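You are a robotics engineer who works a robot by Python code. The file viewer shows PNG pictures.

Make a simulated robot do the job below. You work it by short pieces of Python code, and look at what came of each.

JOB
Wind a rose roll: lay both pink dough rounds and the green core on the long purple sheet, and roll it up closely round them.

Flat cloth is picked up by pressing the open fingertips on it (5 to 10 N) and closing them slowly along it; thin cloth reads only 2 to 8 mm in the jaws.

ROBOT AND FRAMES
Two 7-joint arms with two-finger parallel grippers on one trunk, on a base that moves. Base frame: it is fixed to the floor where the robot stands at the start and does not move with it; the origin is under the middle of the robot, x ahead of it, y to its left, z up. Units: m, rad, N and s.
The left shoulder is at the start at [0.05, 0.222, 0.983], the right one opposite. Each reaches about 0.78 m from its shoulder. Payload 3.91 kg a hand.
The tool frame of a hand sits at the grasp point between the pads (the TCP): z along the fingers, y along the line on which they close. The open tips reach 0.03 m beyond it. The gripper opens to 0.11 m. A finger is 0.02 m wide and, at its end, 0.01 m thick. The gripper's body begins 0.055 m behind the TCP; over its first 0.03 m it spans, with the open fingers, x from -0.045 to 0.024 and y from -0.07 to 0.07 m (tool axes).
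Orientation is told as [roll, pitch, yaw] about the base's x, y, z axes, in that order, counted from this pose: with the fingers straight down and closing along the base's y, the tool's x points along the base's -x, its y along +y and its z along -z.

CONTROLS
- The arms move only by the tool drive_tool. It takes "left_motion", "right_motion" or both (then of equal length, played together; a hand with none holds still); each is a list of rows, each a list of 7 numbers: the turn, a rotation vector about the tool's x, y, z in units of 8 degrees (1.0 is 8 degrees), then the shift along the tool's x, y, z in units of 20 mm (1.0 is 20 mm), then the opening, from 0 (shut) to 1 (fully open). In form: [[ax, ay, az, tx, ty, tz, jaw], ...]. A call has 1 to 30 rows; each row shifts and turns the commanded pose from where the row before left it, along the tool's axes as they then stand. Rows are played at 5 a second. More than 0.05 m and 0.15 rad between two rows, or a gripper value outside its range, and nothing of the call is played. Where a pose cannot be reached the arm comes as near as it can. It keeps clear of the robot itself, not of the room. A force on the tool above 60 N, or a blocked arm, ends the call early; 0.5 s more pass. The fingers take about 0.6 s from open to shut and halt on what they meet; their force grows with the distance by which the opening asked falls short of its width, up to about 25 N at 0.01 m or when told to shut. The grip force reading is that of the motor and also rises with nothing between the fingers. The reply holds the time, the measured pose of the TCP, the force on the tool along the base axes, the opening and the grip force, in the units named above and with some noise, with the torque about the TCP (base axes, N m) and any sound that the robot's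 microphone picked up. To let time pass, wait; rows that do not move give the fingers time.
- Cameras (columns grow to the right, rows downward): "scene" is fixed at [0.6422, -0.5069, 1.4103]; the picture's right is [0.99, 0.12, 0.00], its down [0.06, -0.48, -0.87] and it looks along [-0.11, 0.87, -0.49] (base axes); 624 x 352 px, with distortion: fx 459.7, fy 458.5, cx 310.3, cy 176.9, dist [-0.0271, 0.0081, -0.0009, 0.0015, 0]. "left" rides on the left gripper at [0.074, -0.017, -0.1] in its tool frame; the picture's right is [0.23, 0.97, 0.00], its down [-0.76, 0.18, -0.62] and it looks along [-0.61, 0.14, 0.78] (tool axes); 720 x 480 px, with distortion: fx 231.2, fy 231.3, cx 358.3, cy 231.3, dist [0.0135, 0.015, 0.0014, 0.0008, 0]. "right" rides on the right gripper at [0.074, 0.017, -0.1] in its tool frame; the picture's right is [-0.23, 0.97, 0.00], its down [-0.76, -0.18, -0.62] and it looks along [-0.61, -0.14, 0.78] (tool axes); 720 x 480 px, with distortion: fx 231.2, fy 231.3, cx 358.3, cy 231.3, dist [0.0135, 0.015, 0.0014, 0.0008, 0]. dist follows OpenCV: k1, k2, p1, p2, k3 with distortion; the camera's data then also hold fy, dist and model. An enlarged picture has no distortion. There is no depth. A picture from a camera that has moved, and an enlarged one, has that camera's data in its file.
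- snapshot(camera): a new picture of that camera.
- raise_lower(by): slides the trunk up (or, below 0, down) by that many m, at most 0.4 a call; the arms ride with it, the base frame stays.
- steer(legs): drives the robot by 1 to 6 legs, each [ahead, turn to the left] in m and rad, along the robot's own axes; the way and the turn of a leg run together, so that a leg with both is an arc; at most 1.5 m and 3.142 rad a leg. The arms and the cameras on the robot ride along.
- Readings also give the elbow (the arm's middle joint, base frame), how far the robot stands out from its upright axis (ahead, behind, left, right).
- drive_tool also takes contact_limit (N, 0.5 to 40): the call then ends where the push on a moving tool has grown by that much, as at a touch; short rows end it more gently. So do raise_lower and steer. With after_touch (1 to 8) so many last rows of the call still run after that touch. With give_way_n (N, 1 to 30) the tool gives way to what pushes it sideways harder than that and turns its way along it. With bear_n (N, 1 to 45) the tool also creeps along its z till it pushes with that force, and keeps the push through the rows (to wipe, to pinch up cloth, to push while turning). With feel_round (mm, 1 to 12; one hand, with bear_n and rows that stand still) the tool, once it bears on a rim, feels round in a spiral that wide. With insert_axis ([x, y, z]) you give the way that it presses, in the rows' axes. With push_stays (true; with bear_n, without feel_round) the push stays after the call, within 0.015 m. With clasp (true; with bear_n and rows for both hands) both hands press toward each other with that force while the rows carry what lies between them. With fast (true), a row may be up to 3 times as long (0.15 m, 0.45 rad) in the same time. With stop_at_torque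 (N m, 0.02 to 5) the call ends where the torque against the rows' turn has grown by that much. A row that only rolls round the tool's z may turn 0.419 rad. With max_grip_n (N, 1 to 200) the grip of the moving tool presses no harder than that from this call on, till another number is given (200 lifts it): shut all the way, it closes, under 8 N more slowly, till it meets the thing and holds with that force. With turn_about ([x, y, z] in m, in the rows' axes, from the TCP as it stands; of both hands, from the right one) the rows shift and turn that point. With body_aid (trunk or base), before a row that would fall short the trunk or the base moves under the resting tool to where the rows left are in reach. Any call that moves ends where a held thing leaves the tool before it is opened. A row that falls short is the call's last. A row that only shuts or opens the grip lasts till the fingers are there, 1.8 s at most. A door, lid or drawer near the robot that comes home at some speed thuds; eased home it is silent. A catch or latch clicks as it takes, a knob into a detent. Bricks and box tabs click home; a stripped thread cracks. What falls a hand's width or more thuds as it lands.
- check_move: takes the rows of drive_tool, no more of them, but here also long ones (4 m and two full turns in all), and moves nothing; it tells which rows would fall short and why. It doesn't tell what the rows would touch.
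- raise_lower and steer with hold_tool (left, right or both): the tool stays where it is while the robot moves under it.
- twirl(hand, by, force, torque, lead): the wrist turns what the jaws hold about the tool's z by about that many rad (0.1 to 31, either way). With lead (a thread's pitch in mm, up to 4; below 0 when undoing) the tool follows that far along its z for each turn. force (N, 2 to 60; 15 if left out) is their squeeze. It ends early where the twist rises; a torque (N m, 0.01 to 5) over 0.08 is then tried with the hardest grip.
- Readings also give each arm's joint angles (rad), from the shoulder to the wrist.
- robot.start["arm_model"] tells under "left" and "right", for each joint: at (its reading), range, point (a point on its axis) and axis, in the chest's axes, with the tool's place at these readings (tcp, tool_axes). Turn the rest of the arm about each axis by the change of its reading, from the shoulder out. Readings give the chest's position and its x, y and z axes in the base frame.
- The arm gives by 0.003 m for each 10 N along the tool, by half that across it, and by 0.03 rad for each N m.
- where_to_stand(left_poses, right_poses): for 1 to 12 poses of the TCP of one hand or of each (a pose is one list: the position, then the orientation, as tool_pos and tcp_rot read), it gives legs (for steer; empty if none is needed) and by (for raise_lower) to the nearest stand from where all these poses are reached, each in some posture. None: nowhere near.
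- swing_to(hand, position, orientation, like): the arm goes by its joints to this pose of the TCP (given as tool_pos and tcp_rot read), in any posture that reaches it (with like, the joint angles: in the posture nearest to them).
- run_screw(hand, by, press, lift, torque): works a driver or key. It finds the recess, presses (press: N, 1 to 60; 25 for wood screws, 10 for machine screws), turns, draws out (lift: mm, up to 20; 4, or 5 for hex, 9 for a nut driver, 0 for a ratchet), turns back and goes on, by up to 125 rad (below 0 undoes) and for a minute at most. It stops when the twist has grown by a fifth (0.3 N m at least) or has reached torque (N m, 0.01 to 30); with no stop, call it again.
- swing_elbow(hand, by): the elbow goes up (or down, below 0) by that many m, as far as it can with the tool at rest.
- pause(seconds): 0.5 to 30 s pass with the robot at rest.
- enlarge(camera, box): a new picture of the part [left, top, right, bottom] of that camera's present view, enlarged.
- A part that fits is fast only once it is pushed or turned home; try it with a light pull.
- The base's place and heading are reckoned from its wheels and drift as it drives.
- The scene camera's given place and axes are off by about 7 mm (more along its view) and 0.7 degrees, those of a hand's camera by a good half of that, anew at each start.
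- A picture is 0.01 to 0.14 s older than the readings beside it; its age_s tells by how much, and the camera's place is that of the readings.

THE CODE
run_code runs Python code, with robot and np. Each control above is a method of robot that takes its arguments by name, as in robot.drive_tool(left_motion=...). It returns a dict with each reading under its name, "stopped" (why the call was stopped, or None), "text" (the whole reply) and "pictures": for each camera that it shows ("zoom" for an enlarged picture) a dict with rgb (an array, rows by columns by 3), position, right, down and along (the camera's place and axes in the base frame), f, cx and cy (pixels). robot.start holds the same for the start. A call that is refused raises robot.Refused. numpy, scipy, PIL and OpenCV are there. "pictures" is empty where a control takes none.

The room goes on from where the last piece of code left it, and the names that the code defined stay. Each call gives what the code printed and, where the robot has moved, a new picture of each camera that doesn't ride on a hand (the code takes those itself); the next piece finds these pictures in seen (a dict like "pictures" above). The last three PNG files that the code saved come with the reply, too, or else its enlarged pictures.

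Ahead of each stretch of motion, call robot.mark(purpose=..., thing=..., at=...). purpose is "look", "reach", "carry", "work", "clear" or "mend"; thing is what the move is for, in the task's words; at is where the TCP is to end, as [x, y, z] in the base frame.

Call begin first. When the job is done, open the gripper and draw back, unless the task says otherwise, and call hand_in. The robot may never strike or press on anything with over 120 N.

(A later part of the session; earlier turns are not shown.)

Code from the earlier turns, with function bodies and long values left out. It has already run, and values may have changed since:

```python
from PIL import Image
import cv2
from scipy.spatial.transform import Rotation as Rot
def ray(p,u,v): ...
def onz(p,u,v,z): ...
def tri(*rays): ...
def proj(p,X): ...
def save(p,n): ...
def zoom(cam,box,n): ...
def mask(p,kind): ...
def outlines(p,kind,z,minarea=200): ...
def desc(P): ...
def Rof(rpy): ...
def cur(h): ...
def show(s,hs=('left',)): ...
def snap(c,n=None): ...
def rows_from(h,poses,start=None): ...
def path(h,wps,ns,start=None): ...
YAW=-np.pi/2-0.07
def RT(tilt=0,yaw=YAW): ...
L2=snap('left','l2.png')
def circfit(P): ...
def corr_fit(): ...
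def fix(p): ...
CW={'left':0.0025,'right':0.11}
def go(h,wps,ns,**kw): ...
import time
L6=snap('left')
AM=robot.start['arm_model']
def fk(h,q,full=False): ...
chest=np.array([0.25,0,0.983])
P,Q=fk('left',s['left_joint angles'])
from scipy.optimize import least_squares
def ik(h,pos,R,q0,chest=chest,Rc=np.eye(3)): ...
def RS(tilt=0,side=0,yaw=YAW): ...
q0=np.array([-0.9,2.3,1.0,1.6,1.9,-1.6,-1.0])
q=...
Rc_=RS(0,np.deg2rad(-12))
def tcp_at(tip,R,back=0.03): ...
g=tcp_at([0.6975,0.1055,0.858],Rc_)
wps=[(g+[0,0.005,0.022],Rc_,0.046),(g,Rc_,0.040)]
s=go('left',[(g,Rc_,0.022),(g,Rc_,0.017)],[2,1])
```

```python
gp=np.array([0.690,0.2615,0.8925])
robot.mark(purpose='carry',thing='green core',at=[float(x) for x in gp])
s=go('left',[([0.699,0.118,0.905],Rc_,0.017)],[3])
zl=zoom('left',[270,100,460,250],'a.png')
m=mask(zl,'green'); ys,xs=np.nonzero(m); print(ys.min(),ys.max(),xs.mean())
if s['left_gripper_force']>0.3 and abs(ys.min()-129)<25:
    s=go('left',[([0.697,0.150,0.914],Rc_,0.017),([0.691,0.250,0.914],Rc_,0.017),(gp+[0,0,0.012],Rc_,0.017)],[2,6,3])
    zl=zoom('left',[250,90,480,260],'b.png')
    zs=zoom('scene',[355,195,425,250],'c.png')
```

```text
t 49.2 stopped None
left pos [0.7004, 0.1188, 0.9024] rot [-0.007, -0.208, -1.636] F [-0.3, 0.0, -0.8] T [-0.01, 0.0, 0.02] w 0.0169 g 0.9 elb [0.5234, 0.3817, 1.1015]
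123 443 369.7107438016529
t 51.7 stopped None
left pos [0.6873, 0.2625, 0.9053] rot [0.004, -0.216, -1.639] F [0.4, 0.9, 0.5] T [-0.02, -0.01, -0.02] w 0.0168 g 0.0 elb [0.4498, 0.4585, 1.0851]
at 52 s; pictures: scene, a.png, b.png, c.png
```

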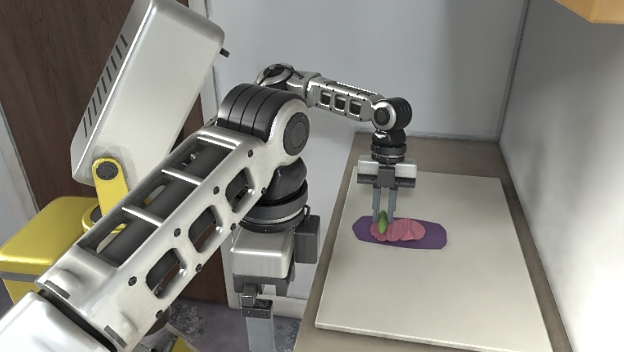

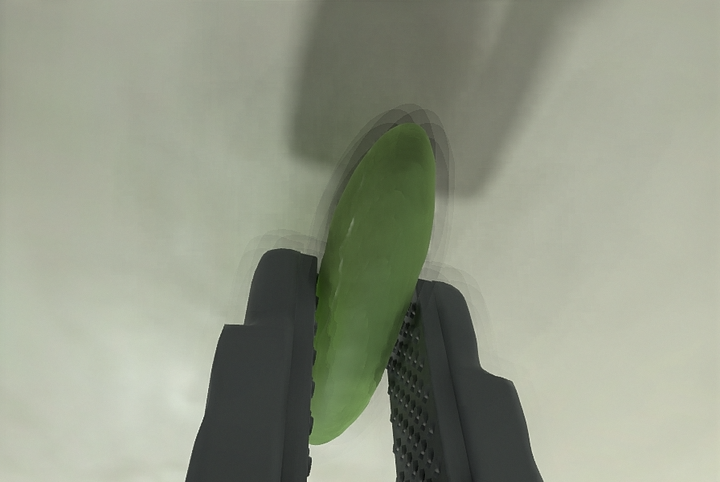

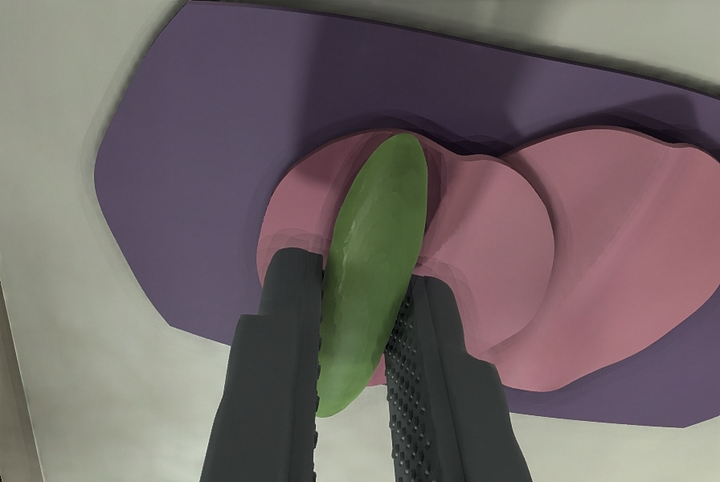

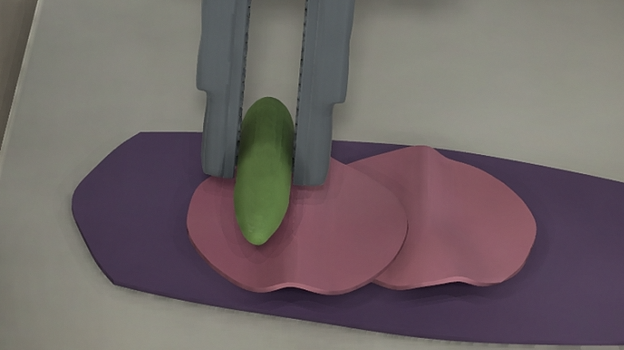

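```python
CMD={}
def sync(h): p,R,w=cur(h); CMD[h]=(p,R)
sync('left'); sync('right')
CMD['left']=(CMD['left'][0]*0.6+0.4*(gp+[0,0,0.012]),Rot.from_matrix([CMD['left'][1],Rc_]).mean().as_matrix())
def play(h,poses,gain=0.35,check=True,**kw):
    p,R=CMD[h]
    rows=rows_from(h,poses,start=(p,R,0))
    if check:
        t=robot.check_move(**{h+'_motion':rows})['text']
        if 'every row is in reach' not in t: print(t); raise RuntimeError('reach')
    s=robot.drive_tool(**{h+'_motion':rows},**kw); show(s,(h,))
    CW[h]=poses[-1][2]
    pm,Rm,_=cur(h)
    if s['stopped'] or 'out of reach' in s['text'] or 'bear_n' in kw:
        if 'out of reach' in s['text']: print(s['text'])
        sync(h)
    else:
        pe,Re=np.array(poses[-1][0]),poses[-1][1]
        CMD[h]=(pe+gain*(pm-pe),Re@Rot.from_rotvec(gain*Rot.from_matrix(Re.T@Rm).as_rotvec()).as_matrix())
    return s
def go(h,wps,ns,**kw):
    p,R=CMD[h]
    return play(h,path(h,wps,ns,start=(p,R,CW[h])),**kw)
gp=np.array([0.6895,0.2615,0.8925])
s=go('left',[(gp,Rc_,0.017),(gp,Rc_,0.017),(gp,Rc_,0.030)],[3,1,2])
zl=zoom('left',[250,90,480,260],'b.png')
zs=zoom('scene',[355,195,425,250],'c.png')
```

```text
t 53.2 stopped None
left pos [0.69, 0.2607, 0.8934] rot [0.002, -0.207, -1.641] F [0.6, 0.1, 0.6] T [0.01, -0.01, -0.04] w 0.03 g 0.1 elb [0.4515, 0.4564, 1.0927]
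at 53 s; pictures: scene, b.png, c.png
```

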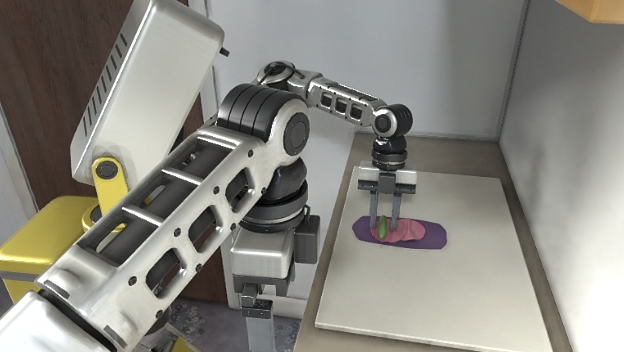

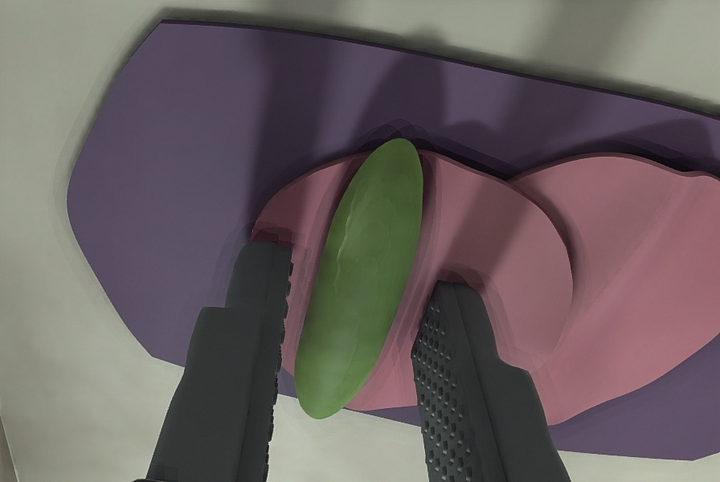

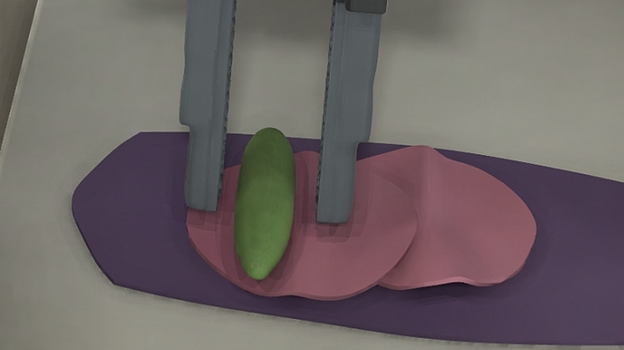

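```python
Re=RT(np.deg2rad(2))
robot.mark(purpose='reach',thing='near end of the purple sheet',at=[0.6385,0.261,0.8865])
s=go('left',[([0.6885,0.262,0.914],RS(0,np.deg2rad(-9)),0.030),([0.652,0.261,0.917],RS(0.02,np.deg2rad(-2)),0.025),([0.6385,0.261,0.897],Re,0.023)],[3,3,3])
zl=zoom('left',[270,100,500,260],'a.png')
zs=zoom('scene',[340,195,410,250],'b.png')
for k,z in[('purple',.8565),('pink',.8585),('green',.8685)]:
    for P in outlines(zl,k,z,500): print('L',k,desc(P))
    for P in outlines(fix(zs),k,z,500): print('S',k,desc(P))
```

```text
t 55.4 stopped None
left pos [0.6393, 0.2612, 0.896] rot [0.032, -0.006, -1.64] F [-0.5, 0.1, -0.1] T [-0.02, 0.0, 0.01] w 0.0236 g 0.1 elb [0.4267, 0.4624, 1.1066]
L purple c=(746.9,213.9) size=(65.4,18.9) ang=7.2  x[714.4,780.4] y[203.1,226.4]
L purple c=(637.0,274.1) size=(15.9,8.4) ang=71.6  x[631.2,639.9] y[265.5,281.9]
L purple c=(677.0,292.4) size=(86.7,42.8) ang=24.7  x[640.3,724.6] y[258.6,307.0]
S purple c=(768.5,297.9) size=(17.8,38.0) ang=44.4  x[749.5,777.7] y[278.3,306.2]
S purple c=(718.6,301.3) size=(36.1,12.2) ang=0.1  x[700.5,736.6] y[295.2,307.4]
S purple c=(702.5,257.1) size=(95.3,145.3) ang=82.3  x[630.3,772.7] y[204.6,307.4]
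L pink c=(677.9,266.3) size=(44.0,18.1) ang=85.6  x[668.8,688.6] y[243.8,287.6]
L pink c=(733.8,254.8) size=(63.9,78.9) ang=4.3  x[704.5,767.8] y[213.3,294.0]
S pink c=(720.5,261.1) size=(111.7,80.2) ang=15.3  x[666.4,774.9] y[216.5,304.8]
L green c=(693.4,262.5) size=(68.7,22.1) ang=85.5  x[681.5,704.0] y[227.7,296.9]
S green c=(690.3,253.0) size=(82.9,17.9) ang=86.5  x[680.7,700.1] y[211.8,294.3]
at 55 s; pictures: scene, a.png, b.png
```

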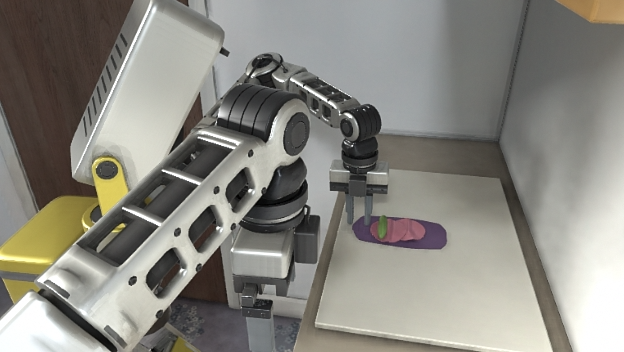

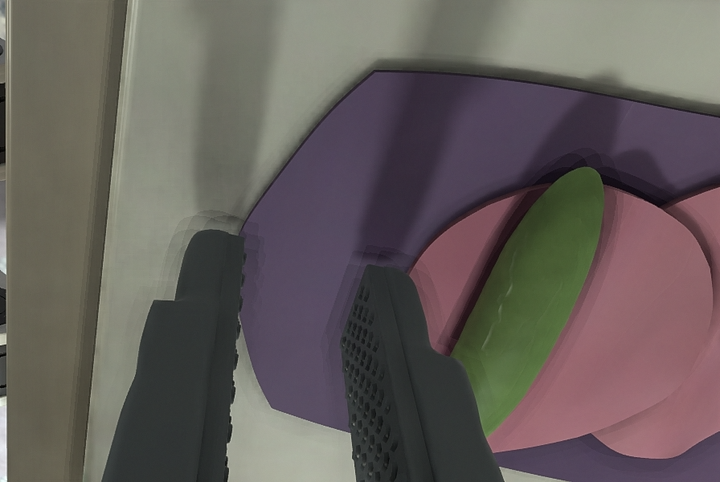

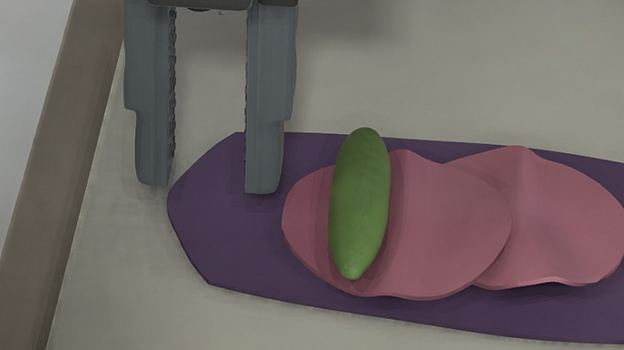

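```python
p,R,w=cur('left')
pts=np.array([p+R@[sx*0.01,sy*(w/2),0.03] for sy in(-1,1) for sx in(1,-1)])
print(pts.round(4)); print(proj(zl,pts).round(1)); print(proj(fix(zs),pts).round(1))
for nm,pp,uvs in(('L',zl,[(243,232),(239,300),(241,330),(272,408),(376,71)]),('S',fix(zs),[(167,205),(170,190),(168,220),(209,284),(235,133)])):
    for uv in uvs: print(nm,uv,onz(pp,*uv,.8565).round(4))
for uv in[(243,236),(367,266),(341,343)]: print('Lf',uv,onz(zl,*uv,pts[0,2]).round(4))
for uv in[(168,186),(245,192)]: print('Sf',uv,onz(fix(zs),*uv,pts[0,2]).round(4))
z2=zoom('left',[310,150,420,225],'a.png')
import shutil,importlib.util
print(shutil.which('gcc'),shutil.which('cc'),importlib.util.find_spec('numba'),importlib.util.find_spec('matplotlib'))
```

```text
[[0.6292 0.2717 0.8656]
 [0.6278 0.2518 0.8657]
 [0.6527 0.2701 0.8663]
 [0.6513 0.2502 0.8665]]
[[236.  236.2]
 [219.2 317.1]
 [346.5 259.6]
 [321.7 337. ]]
[[166.8 161.1]
 [159.8 196.1]
 [240.  167. ]
 [234.3 202.3]]
L (243, 232) [0.6309 0.2684 0.8565]
L (239, 300) [0.6321 0.2512 0.8565]
L (241, 330) [0.6336 0.2429 0.8565]
L (272, 408) [0.6448 0.2194 0.8565]
L (376, 71) [0.6518 0.3049 0.8565]
S (167, 205) [0.6301 0.2601 0.8565]
S (170, 190) [0.6308 0.2686 0.8565]
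S (168, 220) [0.6308 0.2519 0.8565]
S (209, 284) [0.6448 0.2198 0.8565]
S (235, 133) [0.651  0.3041 0.8565]
Lf (243, 236) [0.6306 0.272  0.8656]
Lf (367, 266) [0.6575 0.2689 0.8656]
Lf (341, 343) [0.6563 0.2486 0.8656]
Sf (168, 186) [0.6302 0.2577 0.8656]
Sf (245, 192) [0.6546 0.2574 0.8656]
None None None None
at 55 s; pictures: a.png
```

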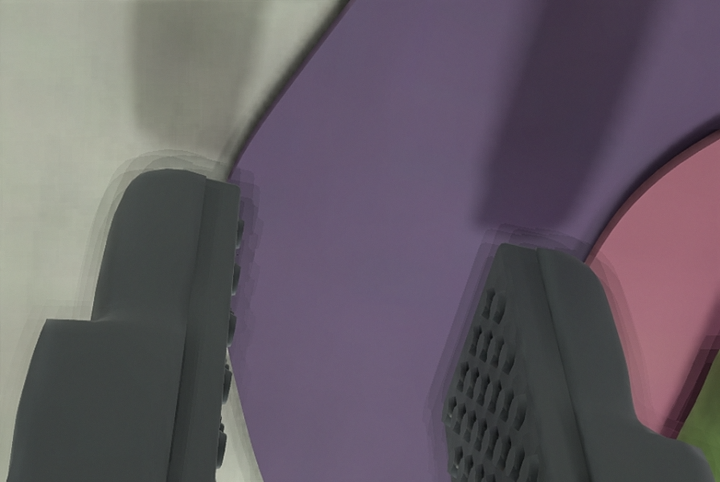

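```python
s=go('left',[([0.6365,0.2612,0.8868],Re,0.023)],[3])
zl=zoom('left',[310,150,420,225],'a.png')
robot.mark(purpose='work',thing='near end of the purple sheet',at=[0.646,0.2605,0.8865])
ws=[0.023,0.023,0.0197,0.0164,0.0131,0.0098,0.0063,0.0027,0.0027]
rows=[];wp=0.023
for w in ws:
    rows.append([0,0,0,0,float((wp-w)/2*0.9/0.02),0,float(w/0.11)]); wp=w
s=robot.drive_tool(left_motion=rows,bear_n=4.5); show(s); sync('left'); CW['left']=0.0027
zl=zoom('left',[290,120,450,230],'b.png')
zs=zoom('scene',[340,205,400,250],'c.png')
```

```text
t 56.5 stopped None
left pos [0.6361, 0.2623, 0.8855] rot [0.031, 0.002, -1.642] F [-0.1, 0.5, -0.4] T [0.0, -0.03, 0.0] w 0.0238 g 0.0 elb [0.4258, 0.463, 1.1057]
t 58.9 stopped None
left pos [0.6453, 0.2616, 0.8851] rot [0.041, -0.001, -1.641] F [-1.7, 0.4, 4.1] T [0.06, 0.04, -0.01] w 0.0041 g 3.9 elb [0.4297, 0.4621, 1.1037]
at 59 s; pictures: scene, a.png, b.png, c.png
```

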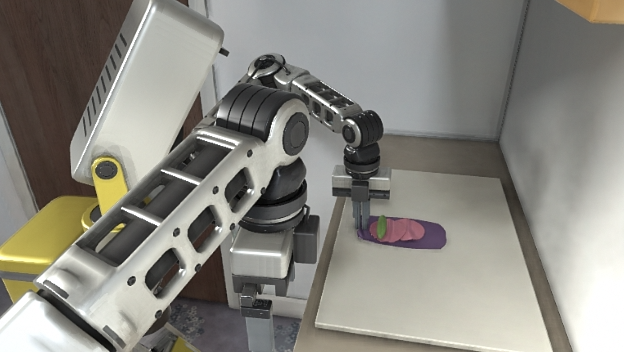

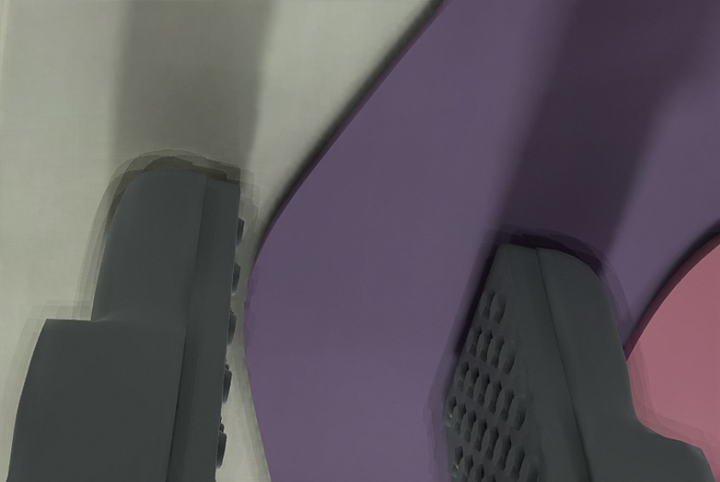

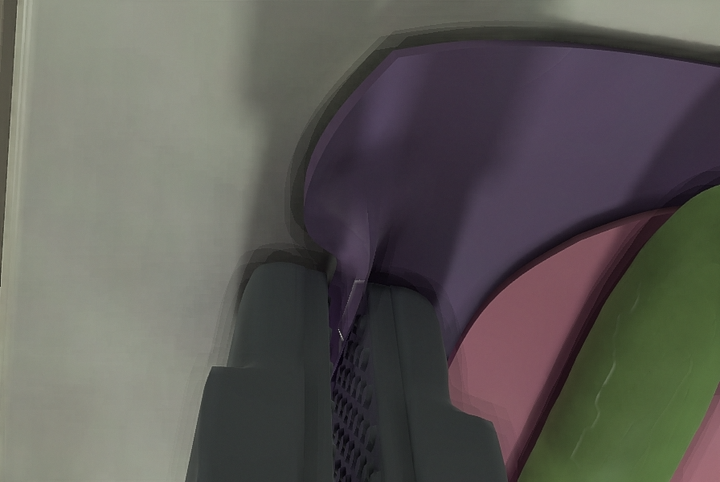

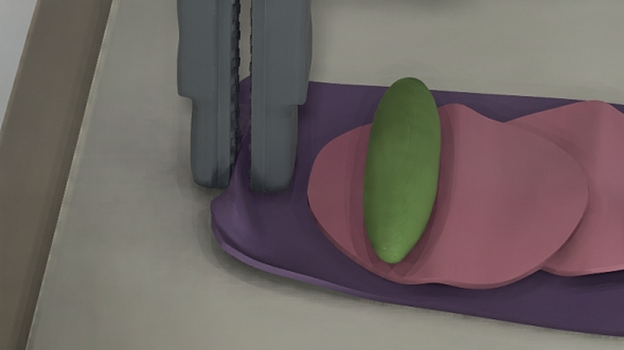

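```python
def yl(x): return 0.2615-0.07*(x-0.6465)
def TP(x,z,tilt,w,dy=0):
    R=RT(np.deg2rad(tilt)); return (tcp_at([x,yl(x)+dy,z],R),R,w)
robot.mark(purpose='work',thing='purple sheet (fold its end over the core)',at=[0.705,0.258,0.910])
w=0.0027
s=go('left',[TP(0.6495,0.866,1,w),TP(0.661,0.880,-5,w),TP(0.676,0.8865,-12,w)],[3,3,3])
zl=zoom('left',[270,100,500,260],'a.png')
zs=zoom('scene',[345,200,415,250],'b.png')
```

```text
t 61.2 stopped None
left pos [0.6812, 0.2586, 0.9148] rot [-0.209, 0.0, -1.642] F [-1.0, -0.3, -0.1] T [0.02, -0.03, 0.01] w 0.0041 g 4.2 elb [0.4803, 0.4129, 1.1243]
at 61 s; pictures: scene, a.png, b.png
```

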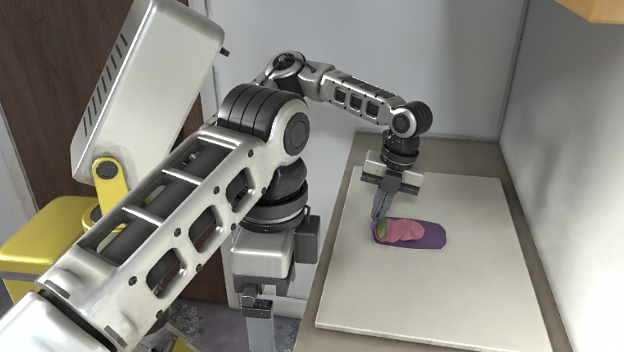

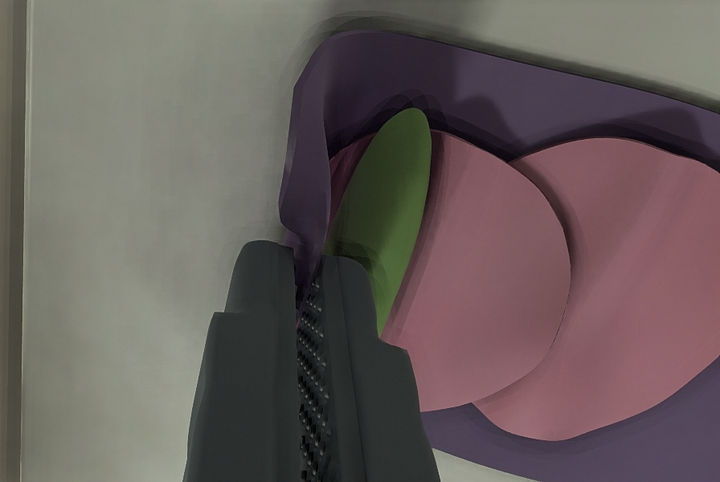

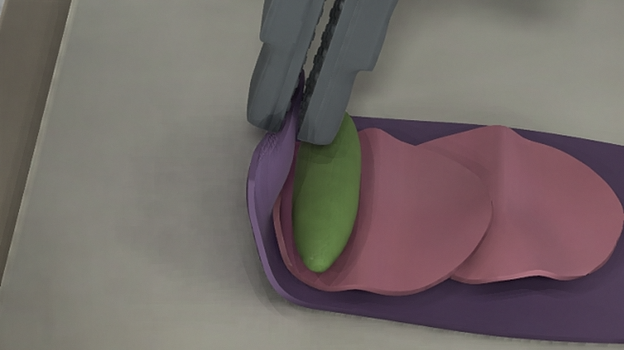

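```python
s=go('left',[TP(0.692,0.8865,-17,w),TP(0.712,0.8845,-18,w)],[4,5])
zl=zoom('left',[250,100,480,260],'a.png')
zs=zoom('scene',[355,200,425,250],'b.png')
zr=zoom('right',[620,70,720,230],'c.png')
```

```text
t 63.3 stopped None
left pos [0.7214, 0.2558, 0.9119] rot [-0.315, -0.002, -1.642] F [-1.5, 0.1, 0.6] T [-0.01, 0.03, 0.0] w 0.0041 g 4.0 elb [0.5167, 0.3744, 1.1164]
at 63 s; pictures: scene, a.png, b.png, c.png
```

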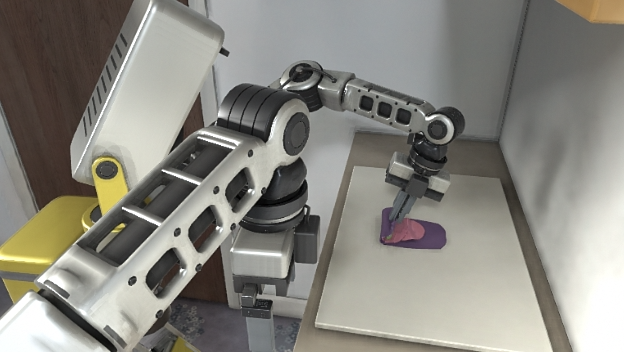

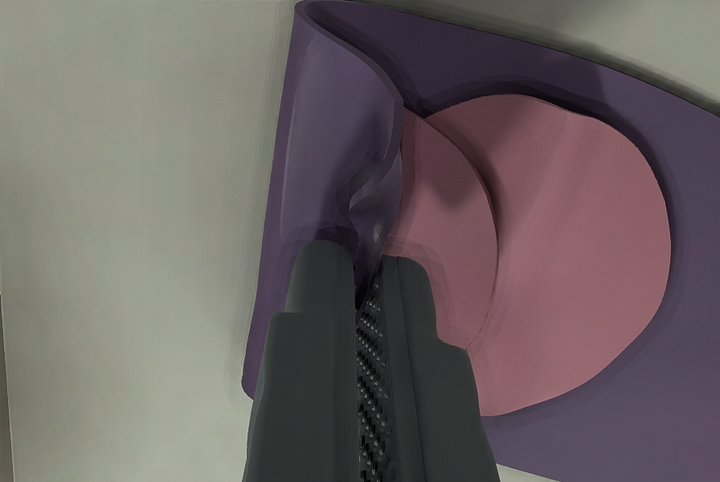

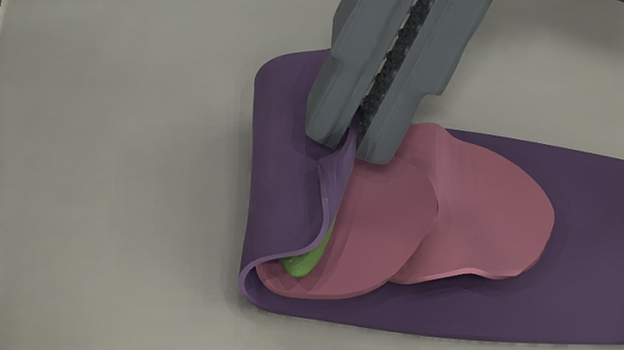

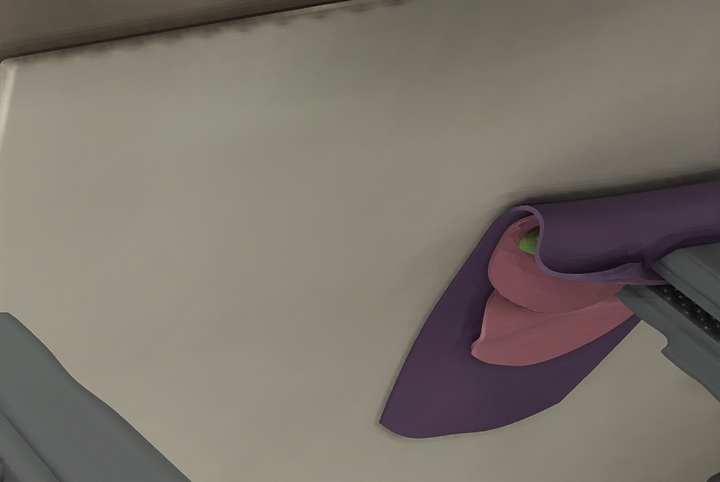

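```python
zs=zoom('scene',[370,205,420,250],'a.png')
zq=zoom('scene',[340,170,470,255],'b.png')
zr=zoom('right',[670,130,720,180],'c.png')
for k,z in[('purple',.8565),('pink',.8585),('green',.8665)]:
    for P in outlines(fix(zq),k,z,50): print('S',k,desc(P))
p,R,w_=cur('left')
print('tip',p+R[:,2]*0.03)
# profile sketches: project vertical/horizontal grid at sheet's near rim
def grid(p,y_of,xs,zs_,name):
    im=p['rgb'].copy()
    for x in xs:
        for z in zs_:
            u,v=proj(p,[x,y_of(x),z])[0]; cv2.circle(im,(int(round(u)),int(round(v))),1,(255,255,0),-1)
        u,v=proj(p,[x,y_of(x),zs_[0]])[0]; cv2.putText(im,'%d'%round(x*1000),(int(u)-12,int(v)+14),0,0.35,(255,255,255),1)
    Image.fromarray(im).save(name)
grid(fix(zs),lambda x:0.2085-0.07*(x-0.70),np.arange(0.67,0.76,0.01),np.arange(0.8546,0.90,0.01),'a.png')
```

```text
S purple c=(752.7,273.1) size=(137.6,128.2) ang=86.4  x[685.5,816.5] y[204.9,344.5]
S pink c=(737.9,251.2) size=(102.6,64.0) ang=62.2  x[689.7,775.4] y[214.6,306.4]
S green c=(703.4,221.5) size=(15.7,8.5) ang=36.0  x[696.0,707.5] y[214.0,229.2]
tip [0.712125   0.25640434 0.88337617]
at 63 s; pictures: b.png, c.png, a.png
```

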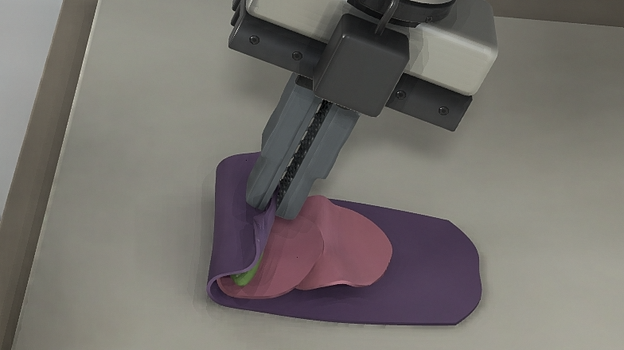

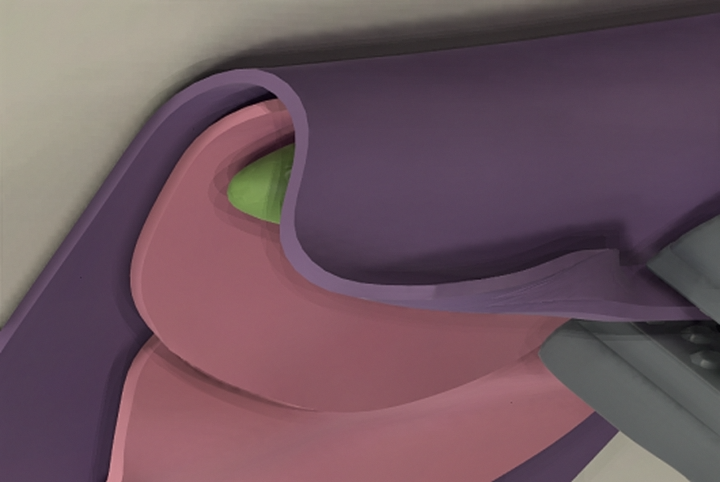

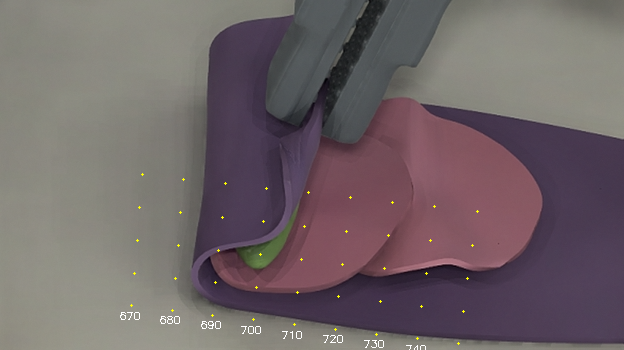

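```python
def rear_fixed(x,z,tilt,w):
    """pose with the rear finger's inner tip corner at (x,z)"""
    R=RT(np.deg2rad(tilt)); tip=np.array([x,yl(x),z])+R[:,1]*w/2
    return (tcp_at(tip,R),R,w)
p0=rear_fixed(0.710,0.8795,-17,0.004); p0=(p0[0],p0[1],0.0027)
poses=path('left',[p0],[2],start=(*CMD['left'],0.0027))+[rear_fixed(0.710,0.8795,t,w_) for t,w_ in[(-16,0.010),(-15,0.018),(-14,0.026),(-13,0.034)]]
s=play('left',poses)
zl=zoom('left',[250,100,480,260],'a.png')
zs=zoom('scene',[370,205,420,250],'b.png')
zr=zoom('right',[660,120,720,190],'c.png')
```

```text
t 64.9 stopped None
left pos [0.7358, 0.2536, 0.9038] rot [-0.236, -0.001, -1.643] F [0.0, 0.5, 0.4] T [0.0, -0.01, 0.01] w 0.0341 g 0.1 elb [0.5203, 0.3754, 1.115]
at 65 s; pictures: scene, a.png, b.png, c.png
```

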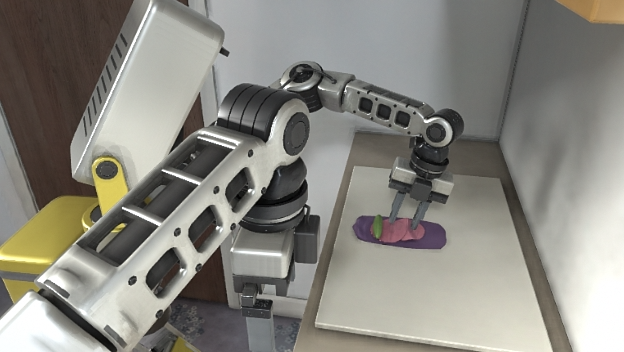

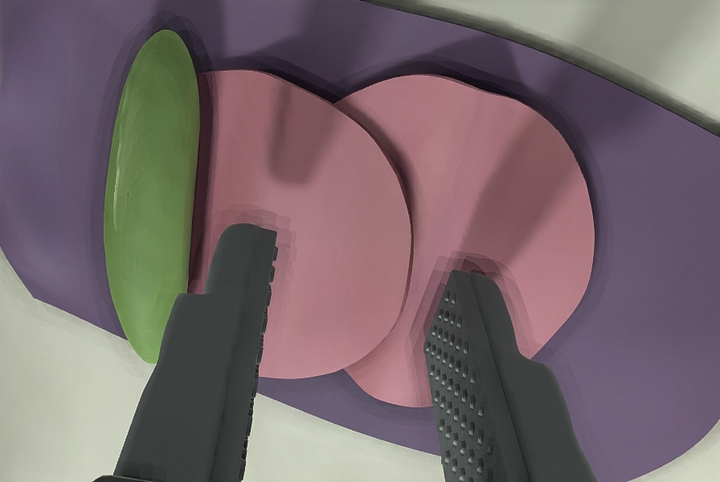

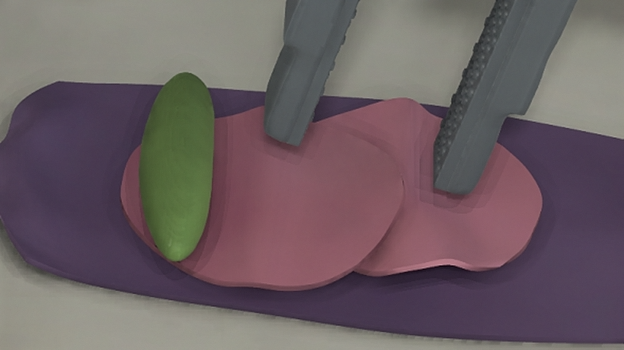

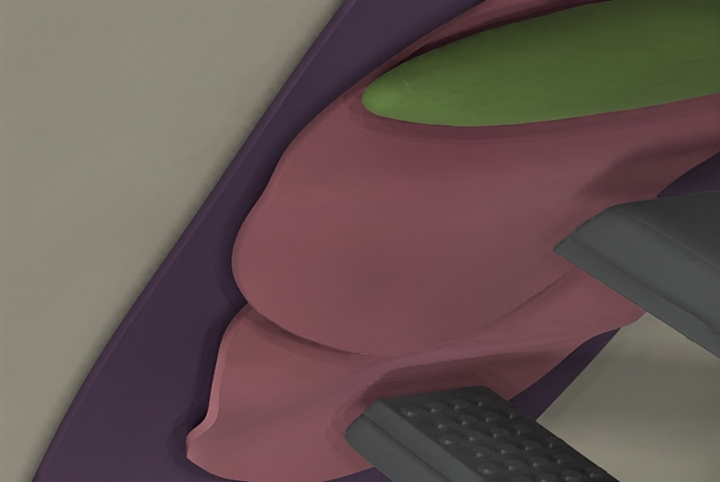

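```python
zq=zoom('scene',[340,170,470,255],'a.png')
zs=zoom('scene',[345,205,400,252],'b.png')
zl=zoom('left',[150,60,480,280],'c.png')
for k,z in[('purple',.8565),('pink',.8585),('green',.8685)]:
    for P in outlines(fix(zq),k,z,50): print('S',k,desc(P))
    for P in outlines(zl,k,z,500): print('L',k,desc(P))
import os; print(os.cpu_count()); import scipy; print(scipy.__version__, np.__version__)
```

```text
S purple c=(724.3,304.3) size=(17.2,7.6) ang=32.8  x[718.6,732.7] y[297.3,307.2]
S purple c=(698.2,301.1) size=(13.4,11.9) ang=1.2  x[691.5,704.8] y[295.1,307.2]
S purple c=(723.3,255.1) size=(98.6,185.1) ang=87.3  x[631.1,816.5] y[204.9,306.7]
L purple c=(645.8,251.7) size=(37.6,33.2) ang=27.1  x[631.7,663.6] y[228.9,270.4]
L purple c=(780.3,275.4) size=(43.6,106.5) ang=45.1  x[727.3,816.9] y[234.1,306.2]
L purple c=(705.1,294.5) size=(11.3,42.1) ang=89.7  x[684.1,726.2] y[288.8,300.1]
L purple c=(650.4,285.5) size=(29.8,17.5) ang=73.5  x[640.1,661.7] y[271.8,301.9]
S pink c=(669.8,251.3) size=(6.6,42.4) ang=5.6  x[666.7,675.0] y[230.4,272.7]
S pink c=(724.6,260.7) size=(101.5,80.4) ang=12.5  x[681.1,775.2] y[215.9,305.6]
L pink c=(732.7,257.5) size=(92.7,80.2) ang=4.3  x[687.8,778.8] y[215.4,298.0]
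S green c=(680.2,253.8) size=(83.6,17.8) ang=87.3  x[671.4,689.7] y[212.0,295.4]
L green c=(680.8,257.6) size=(79.1,20.3) ang=87.5  x[670.3,691.8] y[218.0,297.0]
2
1.16.1 2.3.5
at 65 s; pictures: a.png, b.png, c.png
```

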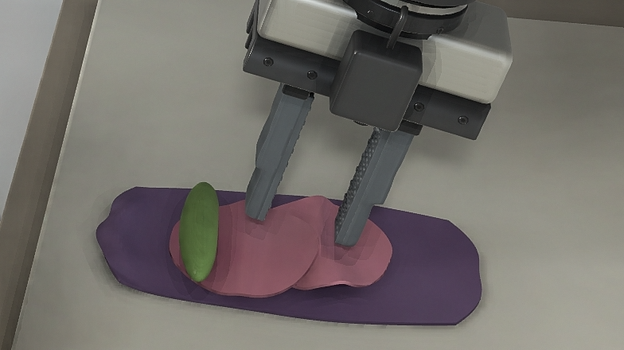

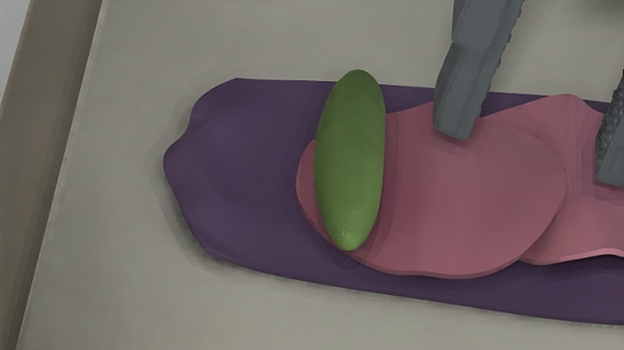

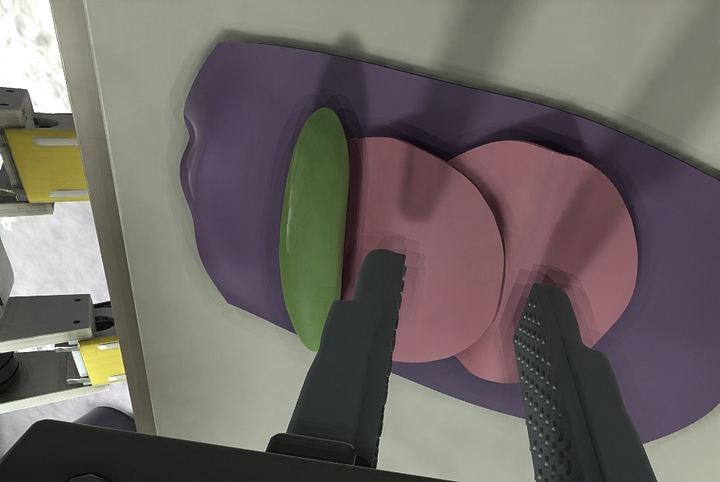

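```python
src=r'''
import numpy as np, cv2, copy
H=0.002; RHO=1200.; G=9.81
class Sim:
    def __init__(s,ell=0.013,mu_b=0.45,mu_d=0.6,mu_f=1.0,mur=0.04,core_x=0.049,ky=230.,relax=0.0,Rc=0.0097):
        s.p=dict(ell=ell,mu_b=mu_b,mu_d=mu_d,mu_f=mu_f,mur=mur,ky=ky,relax=relax)
        X=[];W=[];ID=[]
        u=np.linspace(0,0.186,63); X.append(np.c_[u,np.full(63,H/2)]); W.append(np.interp(u,[0,0.004,0.018,0.09,0.173,0.184,0.186],[0.03,0.04,0.085,0.098,0.085,0.045,0.035])); ID+= [0]*63
        for k,(c,zf) in enumerate([(0.109,lambda x:1.5*H+0*x),(0.0725,lambda x:1.5*H+H*np.clip((x-0.056)/0.013,0,1))]):
            u=np.linspace(-0.037,0.037,26); X.append(np.c_[u+c,zf(u+c)]); W.append(np.maximum(2*np.sqrt(np.maximum(0.0375**2-u**2,0)),0.028)); ID+=[k+1]*26
        s.x=np.vstack(X); s.w=np.concatenate(W); s.id=np.array(ID); N=len(s.x); s.N=N
        s.v=np.zeros((N,2))
        s.a=np.array([i for i in range(N-1) if ID[i]==ID[i+1]]); s.b=s.a+1
        s.l0=np.linalg.norm(s.x[s.b]-s.x[s.a],axis=1); ds=0.003
        s.m=RHO*H*s.w*ds
        s.hi=np.array([i for i in range(1,N-1) if ID[i-1]==ID[i+1]])
        B=RHO*H*G*ell**3; s.kb=B*s.w[s.hi]/ds; s.th0=np.zeros(len(s.hi)); s.thy=ky*ds
        s.ks=60e3*H*0.5*(s.w[s.a]+s.w[s.b])/ds
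        s.kc=s.m*1.6e6
        s.Rc=Rc; s.c=np.array([core_x,2*H+Rc]); s.cv=np.zeros(2); s.cw=0.; s.ca=0.; s.mc=0.019; s.Ic=0.4*s.mc*Rc**2; s.cr=0.
        s.ex=(s.id[:,None]==s.id[s.a][None,:])&(np.abs(np.arange(N)[:,None]-(s.a[None,:]+0.5))<2.2)
        s.acc={k:np.zeros(N) for k in['fl','co','f0','f1','s0','s1','g0']}; s.accc={k:0. for k in['f0','f1','fl','g0']}
        s.hand=np.array([0.1,0.08,0.,0.03]); s.t=0; s.dt=1.5e-4; s.n=0; s.ff=np.zeros((2,2)); s.frames=[]; s.T=0.011; s.stop=None
    def nb(s):
        A=s.x[s.a];E=s.x[s.b]-A
        D=s.x[:,None,:]-A[None]; t=np.clip((D*E[None]).sum(2)/(E*E).sum(1),0,1); D=D-t[...,None]*E[None]
        d=(D*D).sum(2); d[s.ex]=1
        tg=np.zeros((s.N,2)); tg[s.a]+=E; tg[s.b]+=E
        side=(tg[:,None,0]*D[...,1]-tg[:,None,1]*D[...,0])>0
        s.sg=[np.argmin(np.where(side,d,1),1),np.argmin(np.where(side,1,d),1)]
        s.ok=[np.where(side,d,1).min(1)<0.003**2,np.where(side,1,d).min(1)<0.003**2]
    def fric(s,key,N,vt,k,mu):
        a=s.acc[key]+vt*s.dt; lim=mu*N/k; a=np.clip(a,-lim,lim); s.acc[key]=a
        return -np.clip(k*a+k*4e-4*vt,-mu*N,mu*N)
    @staticmethod
    def frame(hd,i,T):
        x,z,t,w=hd; ey=np.array([np.cos(t),np.sin(t)]); eu=np.array([-np.sin(t),np.cos(t)]); sg=2*i-1
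        return np.array([x,z])+sg*(w/2+T/2)*ey+0.04*eu,ey,eu
    def sdf(s,P,hd,i):
        o,ey,eu=s.frame(hd,i,s.T); r=0.002
        a=(P-o)@ey; b=(P-o)@eu; qa=np.abs(a)-(s.T/2-r); qb=np.abs(b)-(0.04-r)
        ma=np.maximum(qa,0); mb=np.maximum(qb,0); L=np.hypot(ma,mb); ins=L<1e-9
        na=np.where(ins,qa>qb,ma/(L+1e-12))*np.sign(a); nb=np.where(ins,qa<=qb,mb/(L+1e-12))*np.sign(b)
        return L+np.minimum(np.maximum(qa,qb),0)-r,na[:,None]*ey+nb[:,None]*eu,a,b
    def step(s,hd):
        dt=s.dt;x=s.x;v=s.v;N=s.N;P=s.p
        if s.n%6==0: s.nb()
        s.n+=1
        F=np.zeros((N,2)); F[:,1]-=s.m*G; F-=s.m[:,None]*v*4.0
        E=x[s.b]-x[s.a]; l=np.hypot(E[:,0],E[:,1]); e=E/l[:,None]
        f=(s.ks*((l-s.l0)+3e-4*((v[s.b]-v[s.a])*e).sum(1)))[:,None]*e; F[s.a]+=f; F[s.b]-=f
        i=s.hi; e1=x[i]-x[i-1]; e2=x[i+1]-x[i]
        th=np.arctan2(e1[:,0]*e2[:,1]-e1[:,1]*e2[:,0],(e1*e2).sum(1))
        g1=np.c_[-e1[:,1],e1[:,0]]/(e1*e1).sum(1)[:,None]; g2=np.c_[-e2[:,1],e2[:,0]]/(e2*e2).sum(1)[:,None]
        thd=(g2*(v[i+1]-v[i])).sum(1)-(g1*(v[i]-v[i-1])).sum(1)
        d=th-s.th0; s.th0+=(d-np.clip(d,-s.thy,s.thy))*dt*2+d*P['relax']*dt
        M=(s.kb*(d+8e-4*thd))[:,None]
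        F[i+1]-=M*g2; F[i]+=M*(g2+g1); F[i-1]-=M*g1
        k=s.kc
        pen=H/2-x[:,1]; Nn=np.where(pen>0,np.maximum(2*k*(pen-4e-4*v[:,1]),0),0); F[:,1]+=Nn; F[:,0]+=s.fric('fl',Nn,v[:,0],k,P['mu_b'])
        for sd in(0,1):
            j=s.sg[sd]; a=s.a[j]; b=s.b[j]; Ej=E[j]; D=x-x[a]; t=np.clip((D*Ej).sum(1)/l[j]**2,0,1); D=D-t[:,None]*Ej
            dd=np.hypot(D[:,0],D[:,1])+1e-9; n=D/dd[:,None]; vr=v-(v[a]*(1-t[:,None])+v[b]*t[:,None]); kk=np.minimum(k,k[a])
            pen=H-dd; Nn=np.where((pen>0)&s.ok[sd],np.maximum(kk*(pen*(1+pen*1500)-4e-4*(vr*n).sum(1)),0),0); tt=np.c_[-n[:,1],n[:,0]]
            f=Nn[:,None]*n+s.fric('s%d'%sd,Nn,(vr*tt).sum(1),kk,P['mu_d'])[:,None]*tt
            F+=f
            for c in(0,1): F[:,c]-=np.bincount(a,f[:,c]*(1-t),N)+np.bincount(b,f[:,c]*t,N)
        Fc=np.array([0,-s.mc*G])-s.mc*4*s.cv; Tc=-s.Ic*4*s.cw
        D=x-s.c; dd=np.hypot(D[:,0],D[:,1]); n=D/dd[:,None]; tt=np.c_[-n[:,1],n[:,0]]; vr=v-s.cv-s.cw*s.Rc*tt
        pen=s.Rc+H/2-dd; Nn=np.where(pen>0,np.maximum(170*(pen-2e-3*(vr*n).sum(1)),0),0); ft=s.fric('co',Nn,(vr*tt).sum(1),300.,P['mu_d'])
        f=Nn[:,None]*n+ft[:,None]*tt; F+=f; Fc-=f.sum(0); Tc-=ft.sum()*s.Rc
        lim=P['mur']*s.mc*G*s.Rc; kr=lim/0.02+1e-12; s.cr=np.clip(s.cr+s.cw*dt,-0.02,0.02); Tc-=kr*s.cr
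        PP=np.vstack([x,s.c])
        for fi in(0,1):
            dd,n,a,b=s.sdf(PP,hd,fi)
            if dd[:-1].min()>H and dd[-1]>s.Rc: s.acc['f%d'%fi][:]=0; s.ff[fi]*=0.99; continue
            o,ey,eu=s.frame(s.hand,fi,s.T); vf=(PP-(o+a[:,None]*ey+b[:,None]*eu))/dt
            tt=np.c_[-n[:,1],n[:,0]]; vr=v-vf[:-1]; pen=H/2-dd[:-1]
            Nn=np.where(pen>0,np.maximum(2*k*(pen-4e-4*(vr*n[:-1]).sum(1)),0),0)
            f=Nn[:,None]*n[:-1]+s.fric('f%d'%fi,Nn,(vr*tt[:-1]).sum(1),k,P['mu_f'])[:,None]*tt[:-1]; F+=f; tot=f.sum(0)
            pc=s.Rc-dd[-1]
            if pc>0:
                Nc=700*pc; vt=(s.cv-vf[-1])@tt[-1]-s.cw*s.Rc; kk='f%d'%fi; s.accc[kk]=np.clip(s.accc[kk]+vt*dt,-P['mu_f']*pc,P['mu_f']*pc); ftc=-700*s.accc[kk]
                Fc+=Nc*n[-1]+ftc*tt[-1]; Tc-=ftc*s.Rc; tot=tot+Nc*n[-1]+ftc*tt[-1]
            s.ff[fi]=0.99*s.ff[fi]-0.01*tot
        if s.c[1]<s.Rc: Fc[1]+=700*(s.Rc-s.c[1])-2*s.cv[1]
        v+=F/s.m[:,None]*dt; x+=v*dt; s.cv+=Fc/s.mc*dt; s.c+=s.cv*dt; s.cw+=Tc/s.Ic*dt; s.ca+=s.cw*dt
        s.hand=hd; s.t+=dt
    def move(s,x,z,tilt,w,T,shot=True,label=''):
        h0=s.hand.copy(); h1=np.array([x*1e-3,z*1e-3,np.deg2rad(tilt),w*1e-3]); n=int(T/s.dt)
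        for i in range(1,n+1): s.step(h0+(h1-h0)*i/n)
        if shot: s.shot(label)
    def wait(s,T,shot=True,label='wait'):
        h=s.hand; s.move(h[0]*1e3,h[1]*1e3,np.rad2deg(h[2]),h[3]*1e3,T,shot,label)
    def wind(s):
        D=s.x[:63]-s.c; a=np.unwrap(np.arctan2(D[:,1],D[:,0])); return np.rad2deg(a[-1]-a[0])
    def shot(s,label=''):
        sc=2600.; im=np.full((170,480,3),255,np.uint8); x0=max(-0.02,min(s.c[0]-0.07,0.03))
        def px(P): return np.round(np.c_[(P[:,0]-x0)*sc,150-P[:,1]*sc]*8).astype(np.int32)
        cv2.line(im,(0,150),(480,150),(0,0,0),1)
        for xx in range(-20,230,10):
            u=int((xx*1e-3-x0)*sc); cv2.line(im,(u,150),(u,154),(0,0,0),1)
            if xx%20==0: cv2.putText(im,str(xx),(u-8,166),0,0.33,(0,0,0),1)
        cv2.circle(im,tuple(int(q) for q in px(s.c[None])[0]),int(s.Rc*sc*8),(90,170,60),-1,cv2.LINE_AA,3)
        cv2.polylines(im,[px(np.array([s.c,s.c+s.Rc*np.array([np.sin(s.ca),-np.cos(s.ca)])]))],False,(0,60,0),1,cv2.LINE_AA,3)
        for k,col in enumerate([(90,40,130),(220,90,120),(255,150,170)]): cv2.polylines(im,[px(s.x[s.id==k])],False,col,3,cv2.LINE_AA,3)
        for fi in(0,1):
            o,ey,eu=s.frame(s.hand,fi,s.T); Q=np.array([o+a*s.T/2*ey+b*0.04*eu for a,b in[(-1,-1),(1,-1),(1,1),(-1,1)]]); cv2.polylines(im,[px(Q)],True,(60,60,60),1,cv2.LINE_AA,3)
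        cv2.putText(im,'%s t%.1f c=%.0f,%.0f wind %.0f F%s'%(label,s.t,s.c[0]*1e3,s.c[1]*1e3,s.wind(),np.round(s.ff.ravel(),1)),(2,10),0,0.36,(200,0,0),1)
        s.frames.append(im)
    def fork(s):
        f=s.frames; s.frames=[]; q=copy.deepcopy(s); s.frames=f; return q
def sheet(frames,name,cols=3):
    fr=list(frames)
    while len(fr)%cols: fr.append(np.full_like(fr[0],255))
    im=np.vstack([np.hstack(fr[i:i+cols]) for i in range(0,len(fr),cols)]); cv2.imwrite(name,im[...,::-1])
'''
open('dsim.py','w').write(src)
import sys,importlib; sys.path.insert(0,os.getcwd()); import dsim; importlib.reload(dsim)
t0=time.time()
m=dsim.Sim(core_x=0.058); m.hand=np.array([0.0095,0.004,0.03,0.023])
m.move(9.5,1.1,2,23,0.2); m.move(19,1.45,2,3.9,1.0); m.wait(0.1,False)
m.move(21,11.4,1,3.9,0.4);m.move(32,25.4,-5,3.9,0.4);m.move(46,31,-12,3.9,0.4);m.move(62,31.5,-17,3.9,0.5);m.move(82,29,-18,3.9,0.6)
m.move(82,24.3,-17,3.9,0.3); m.move(96.5,21,-13,34,0.8); m.wait(0.5)
dsim.sheet(m.frames,'a.png'); print(time.time()-t0)
```

```text
49.70769023895264
at 65 s; pictures: a.png
```

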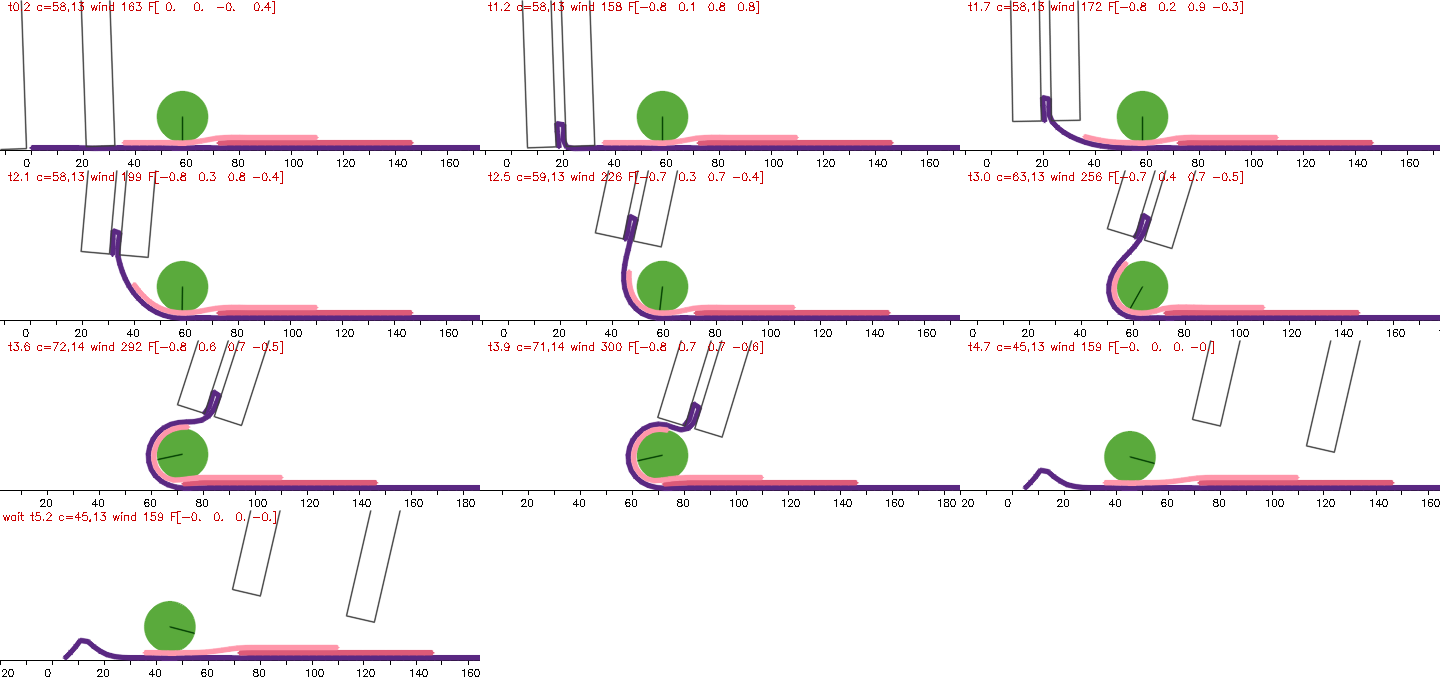

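```python
import subprocess,pickle,textwrap
def bg(name,code):
    open(name+'.py','w').write('import os\nos.environ["OMP_NUM_THREADS"]="1"\nimport numpy as np,pickle,dsim\n'+textwrap.dedent(code))
    return subprocess.Popen([sys.executable,name+'.py'],stdout=open(name+'.log','w'),stderr=subprocess.STDOUT)
def waitp(ps,T=280):
    t0=time.time()
    while time.time()-t0<T and any(p.poll() is None for p in ps): time.sleep(1)
    print([p.poll() for p in ps],round(time.time()-t0))
base='''
m=dsim.Sim(core_x=0.049,ky=380.,ell=%f); m.hand=np.array([0.0095,0.004,0.03,0.023])
m.move(9.5,1.1,2,23,0.1,False); m.move(19,1.45,2,3.9,0.6,False)
m.move(24,13,1,3.9,0.3,False);m.move(40,27,-8,3.9,0.3,False);m.move(62,31,-15,3.9,0.4,False);m.move(88,30,-15,3.9,0.5)
pickle.dump(m,open('%s_pull.pk','wb'))
m.move(106,20,-10,3.9,0.5); m.move(108,12,-5,3.9,0.3)
m.move(120,11,-3,28,0.6); m.move(118,34,0,40,0.4); m.wait(0.6)
pickle.dump(m,open('%s_lay.pk','wb'))
dsim.sheet(m.frames,'%s.png')
'''
ps=[bg('j1',base%(0.012,'a','a','a')),bg('j2',base%(0.015,'b','b','b'))]
waitp(ps); print(open('j1.log').read())
Image.open('a.png').save('a.png'); Image.open('b.png').save('b.png')
```

```text
[0, 0] 51
at 65 s; pictures: a.png, b.png
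```

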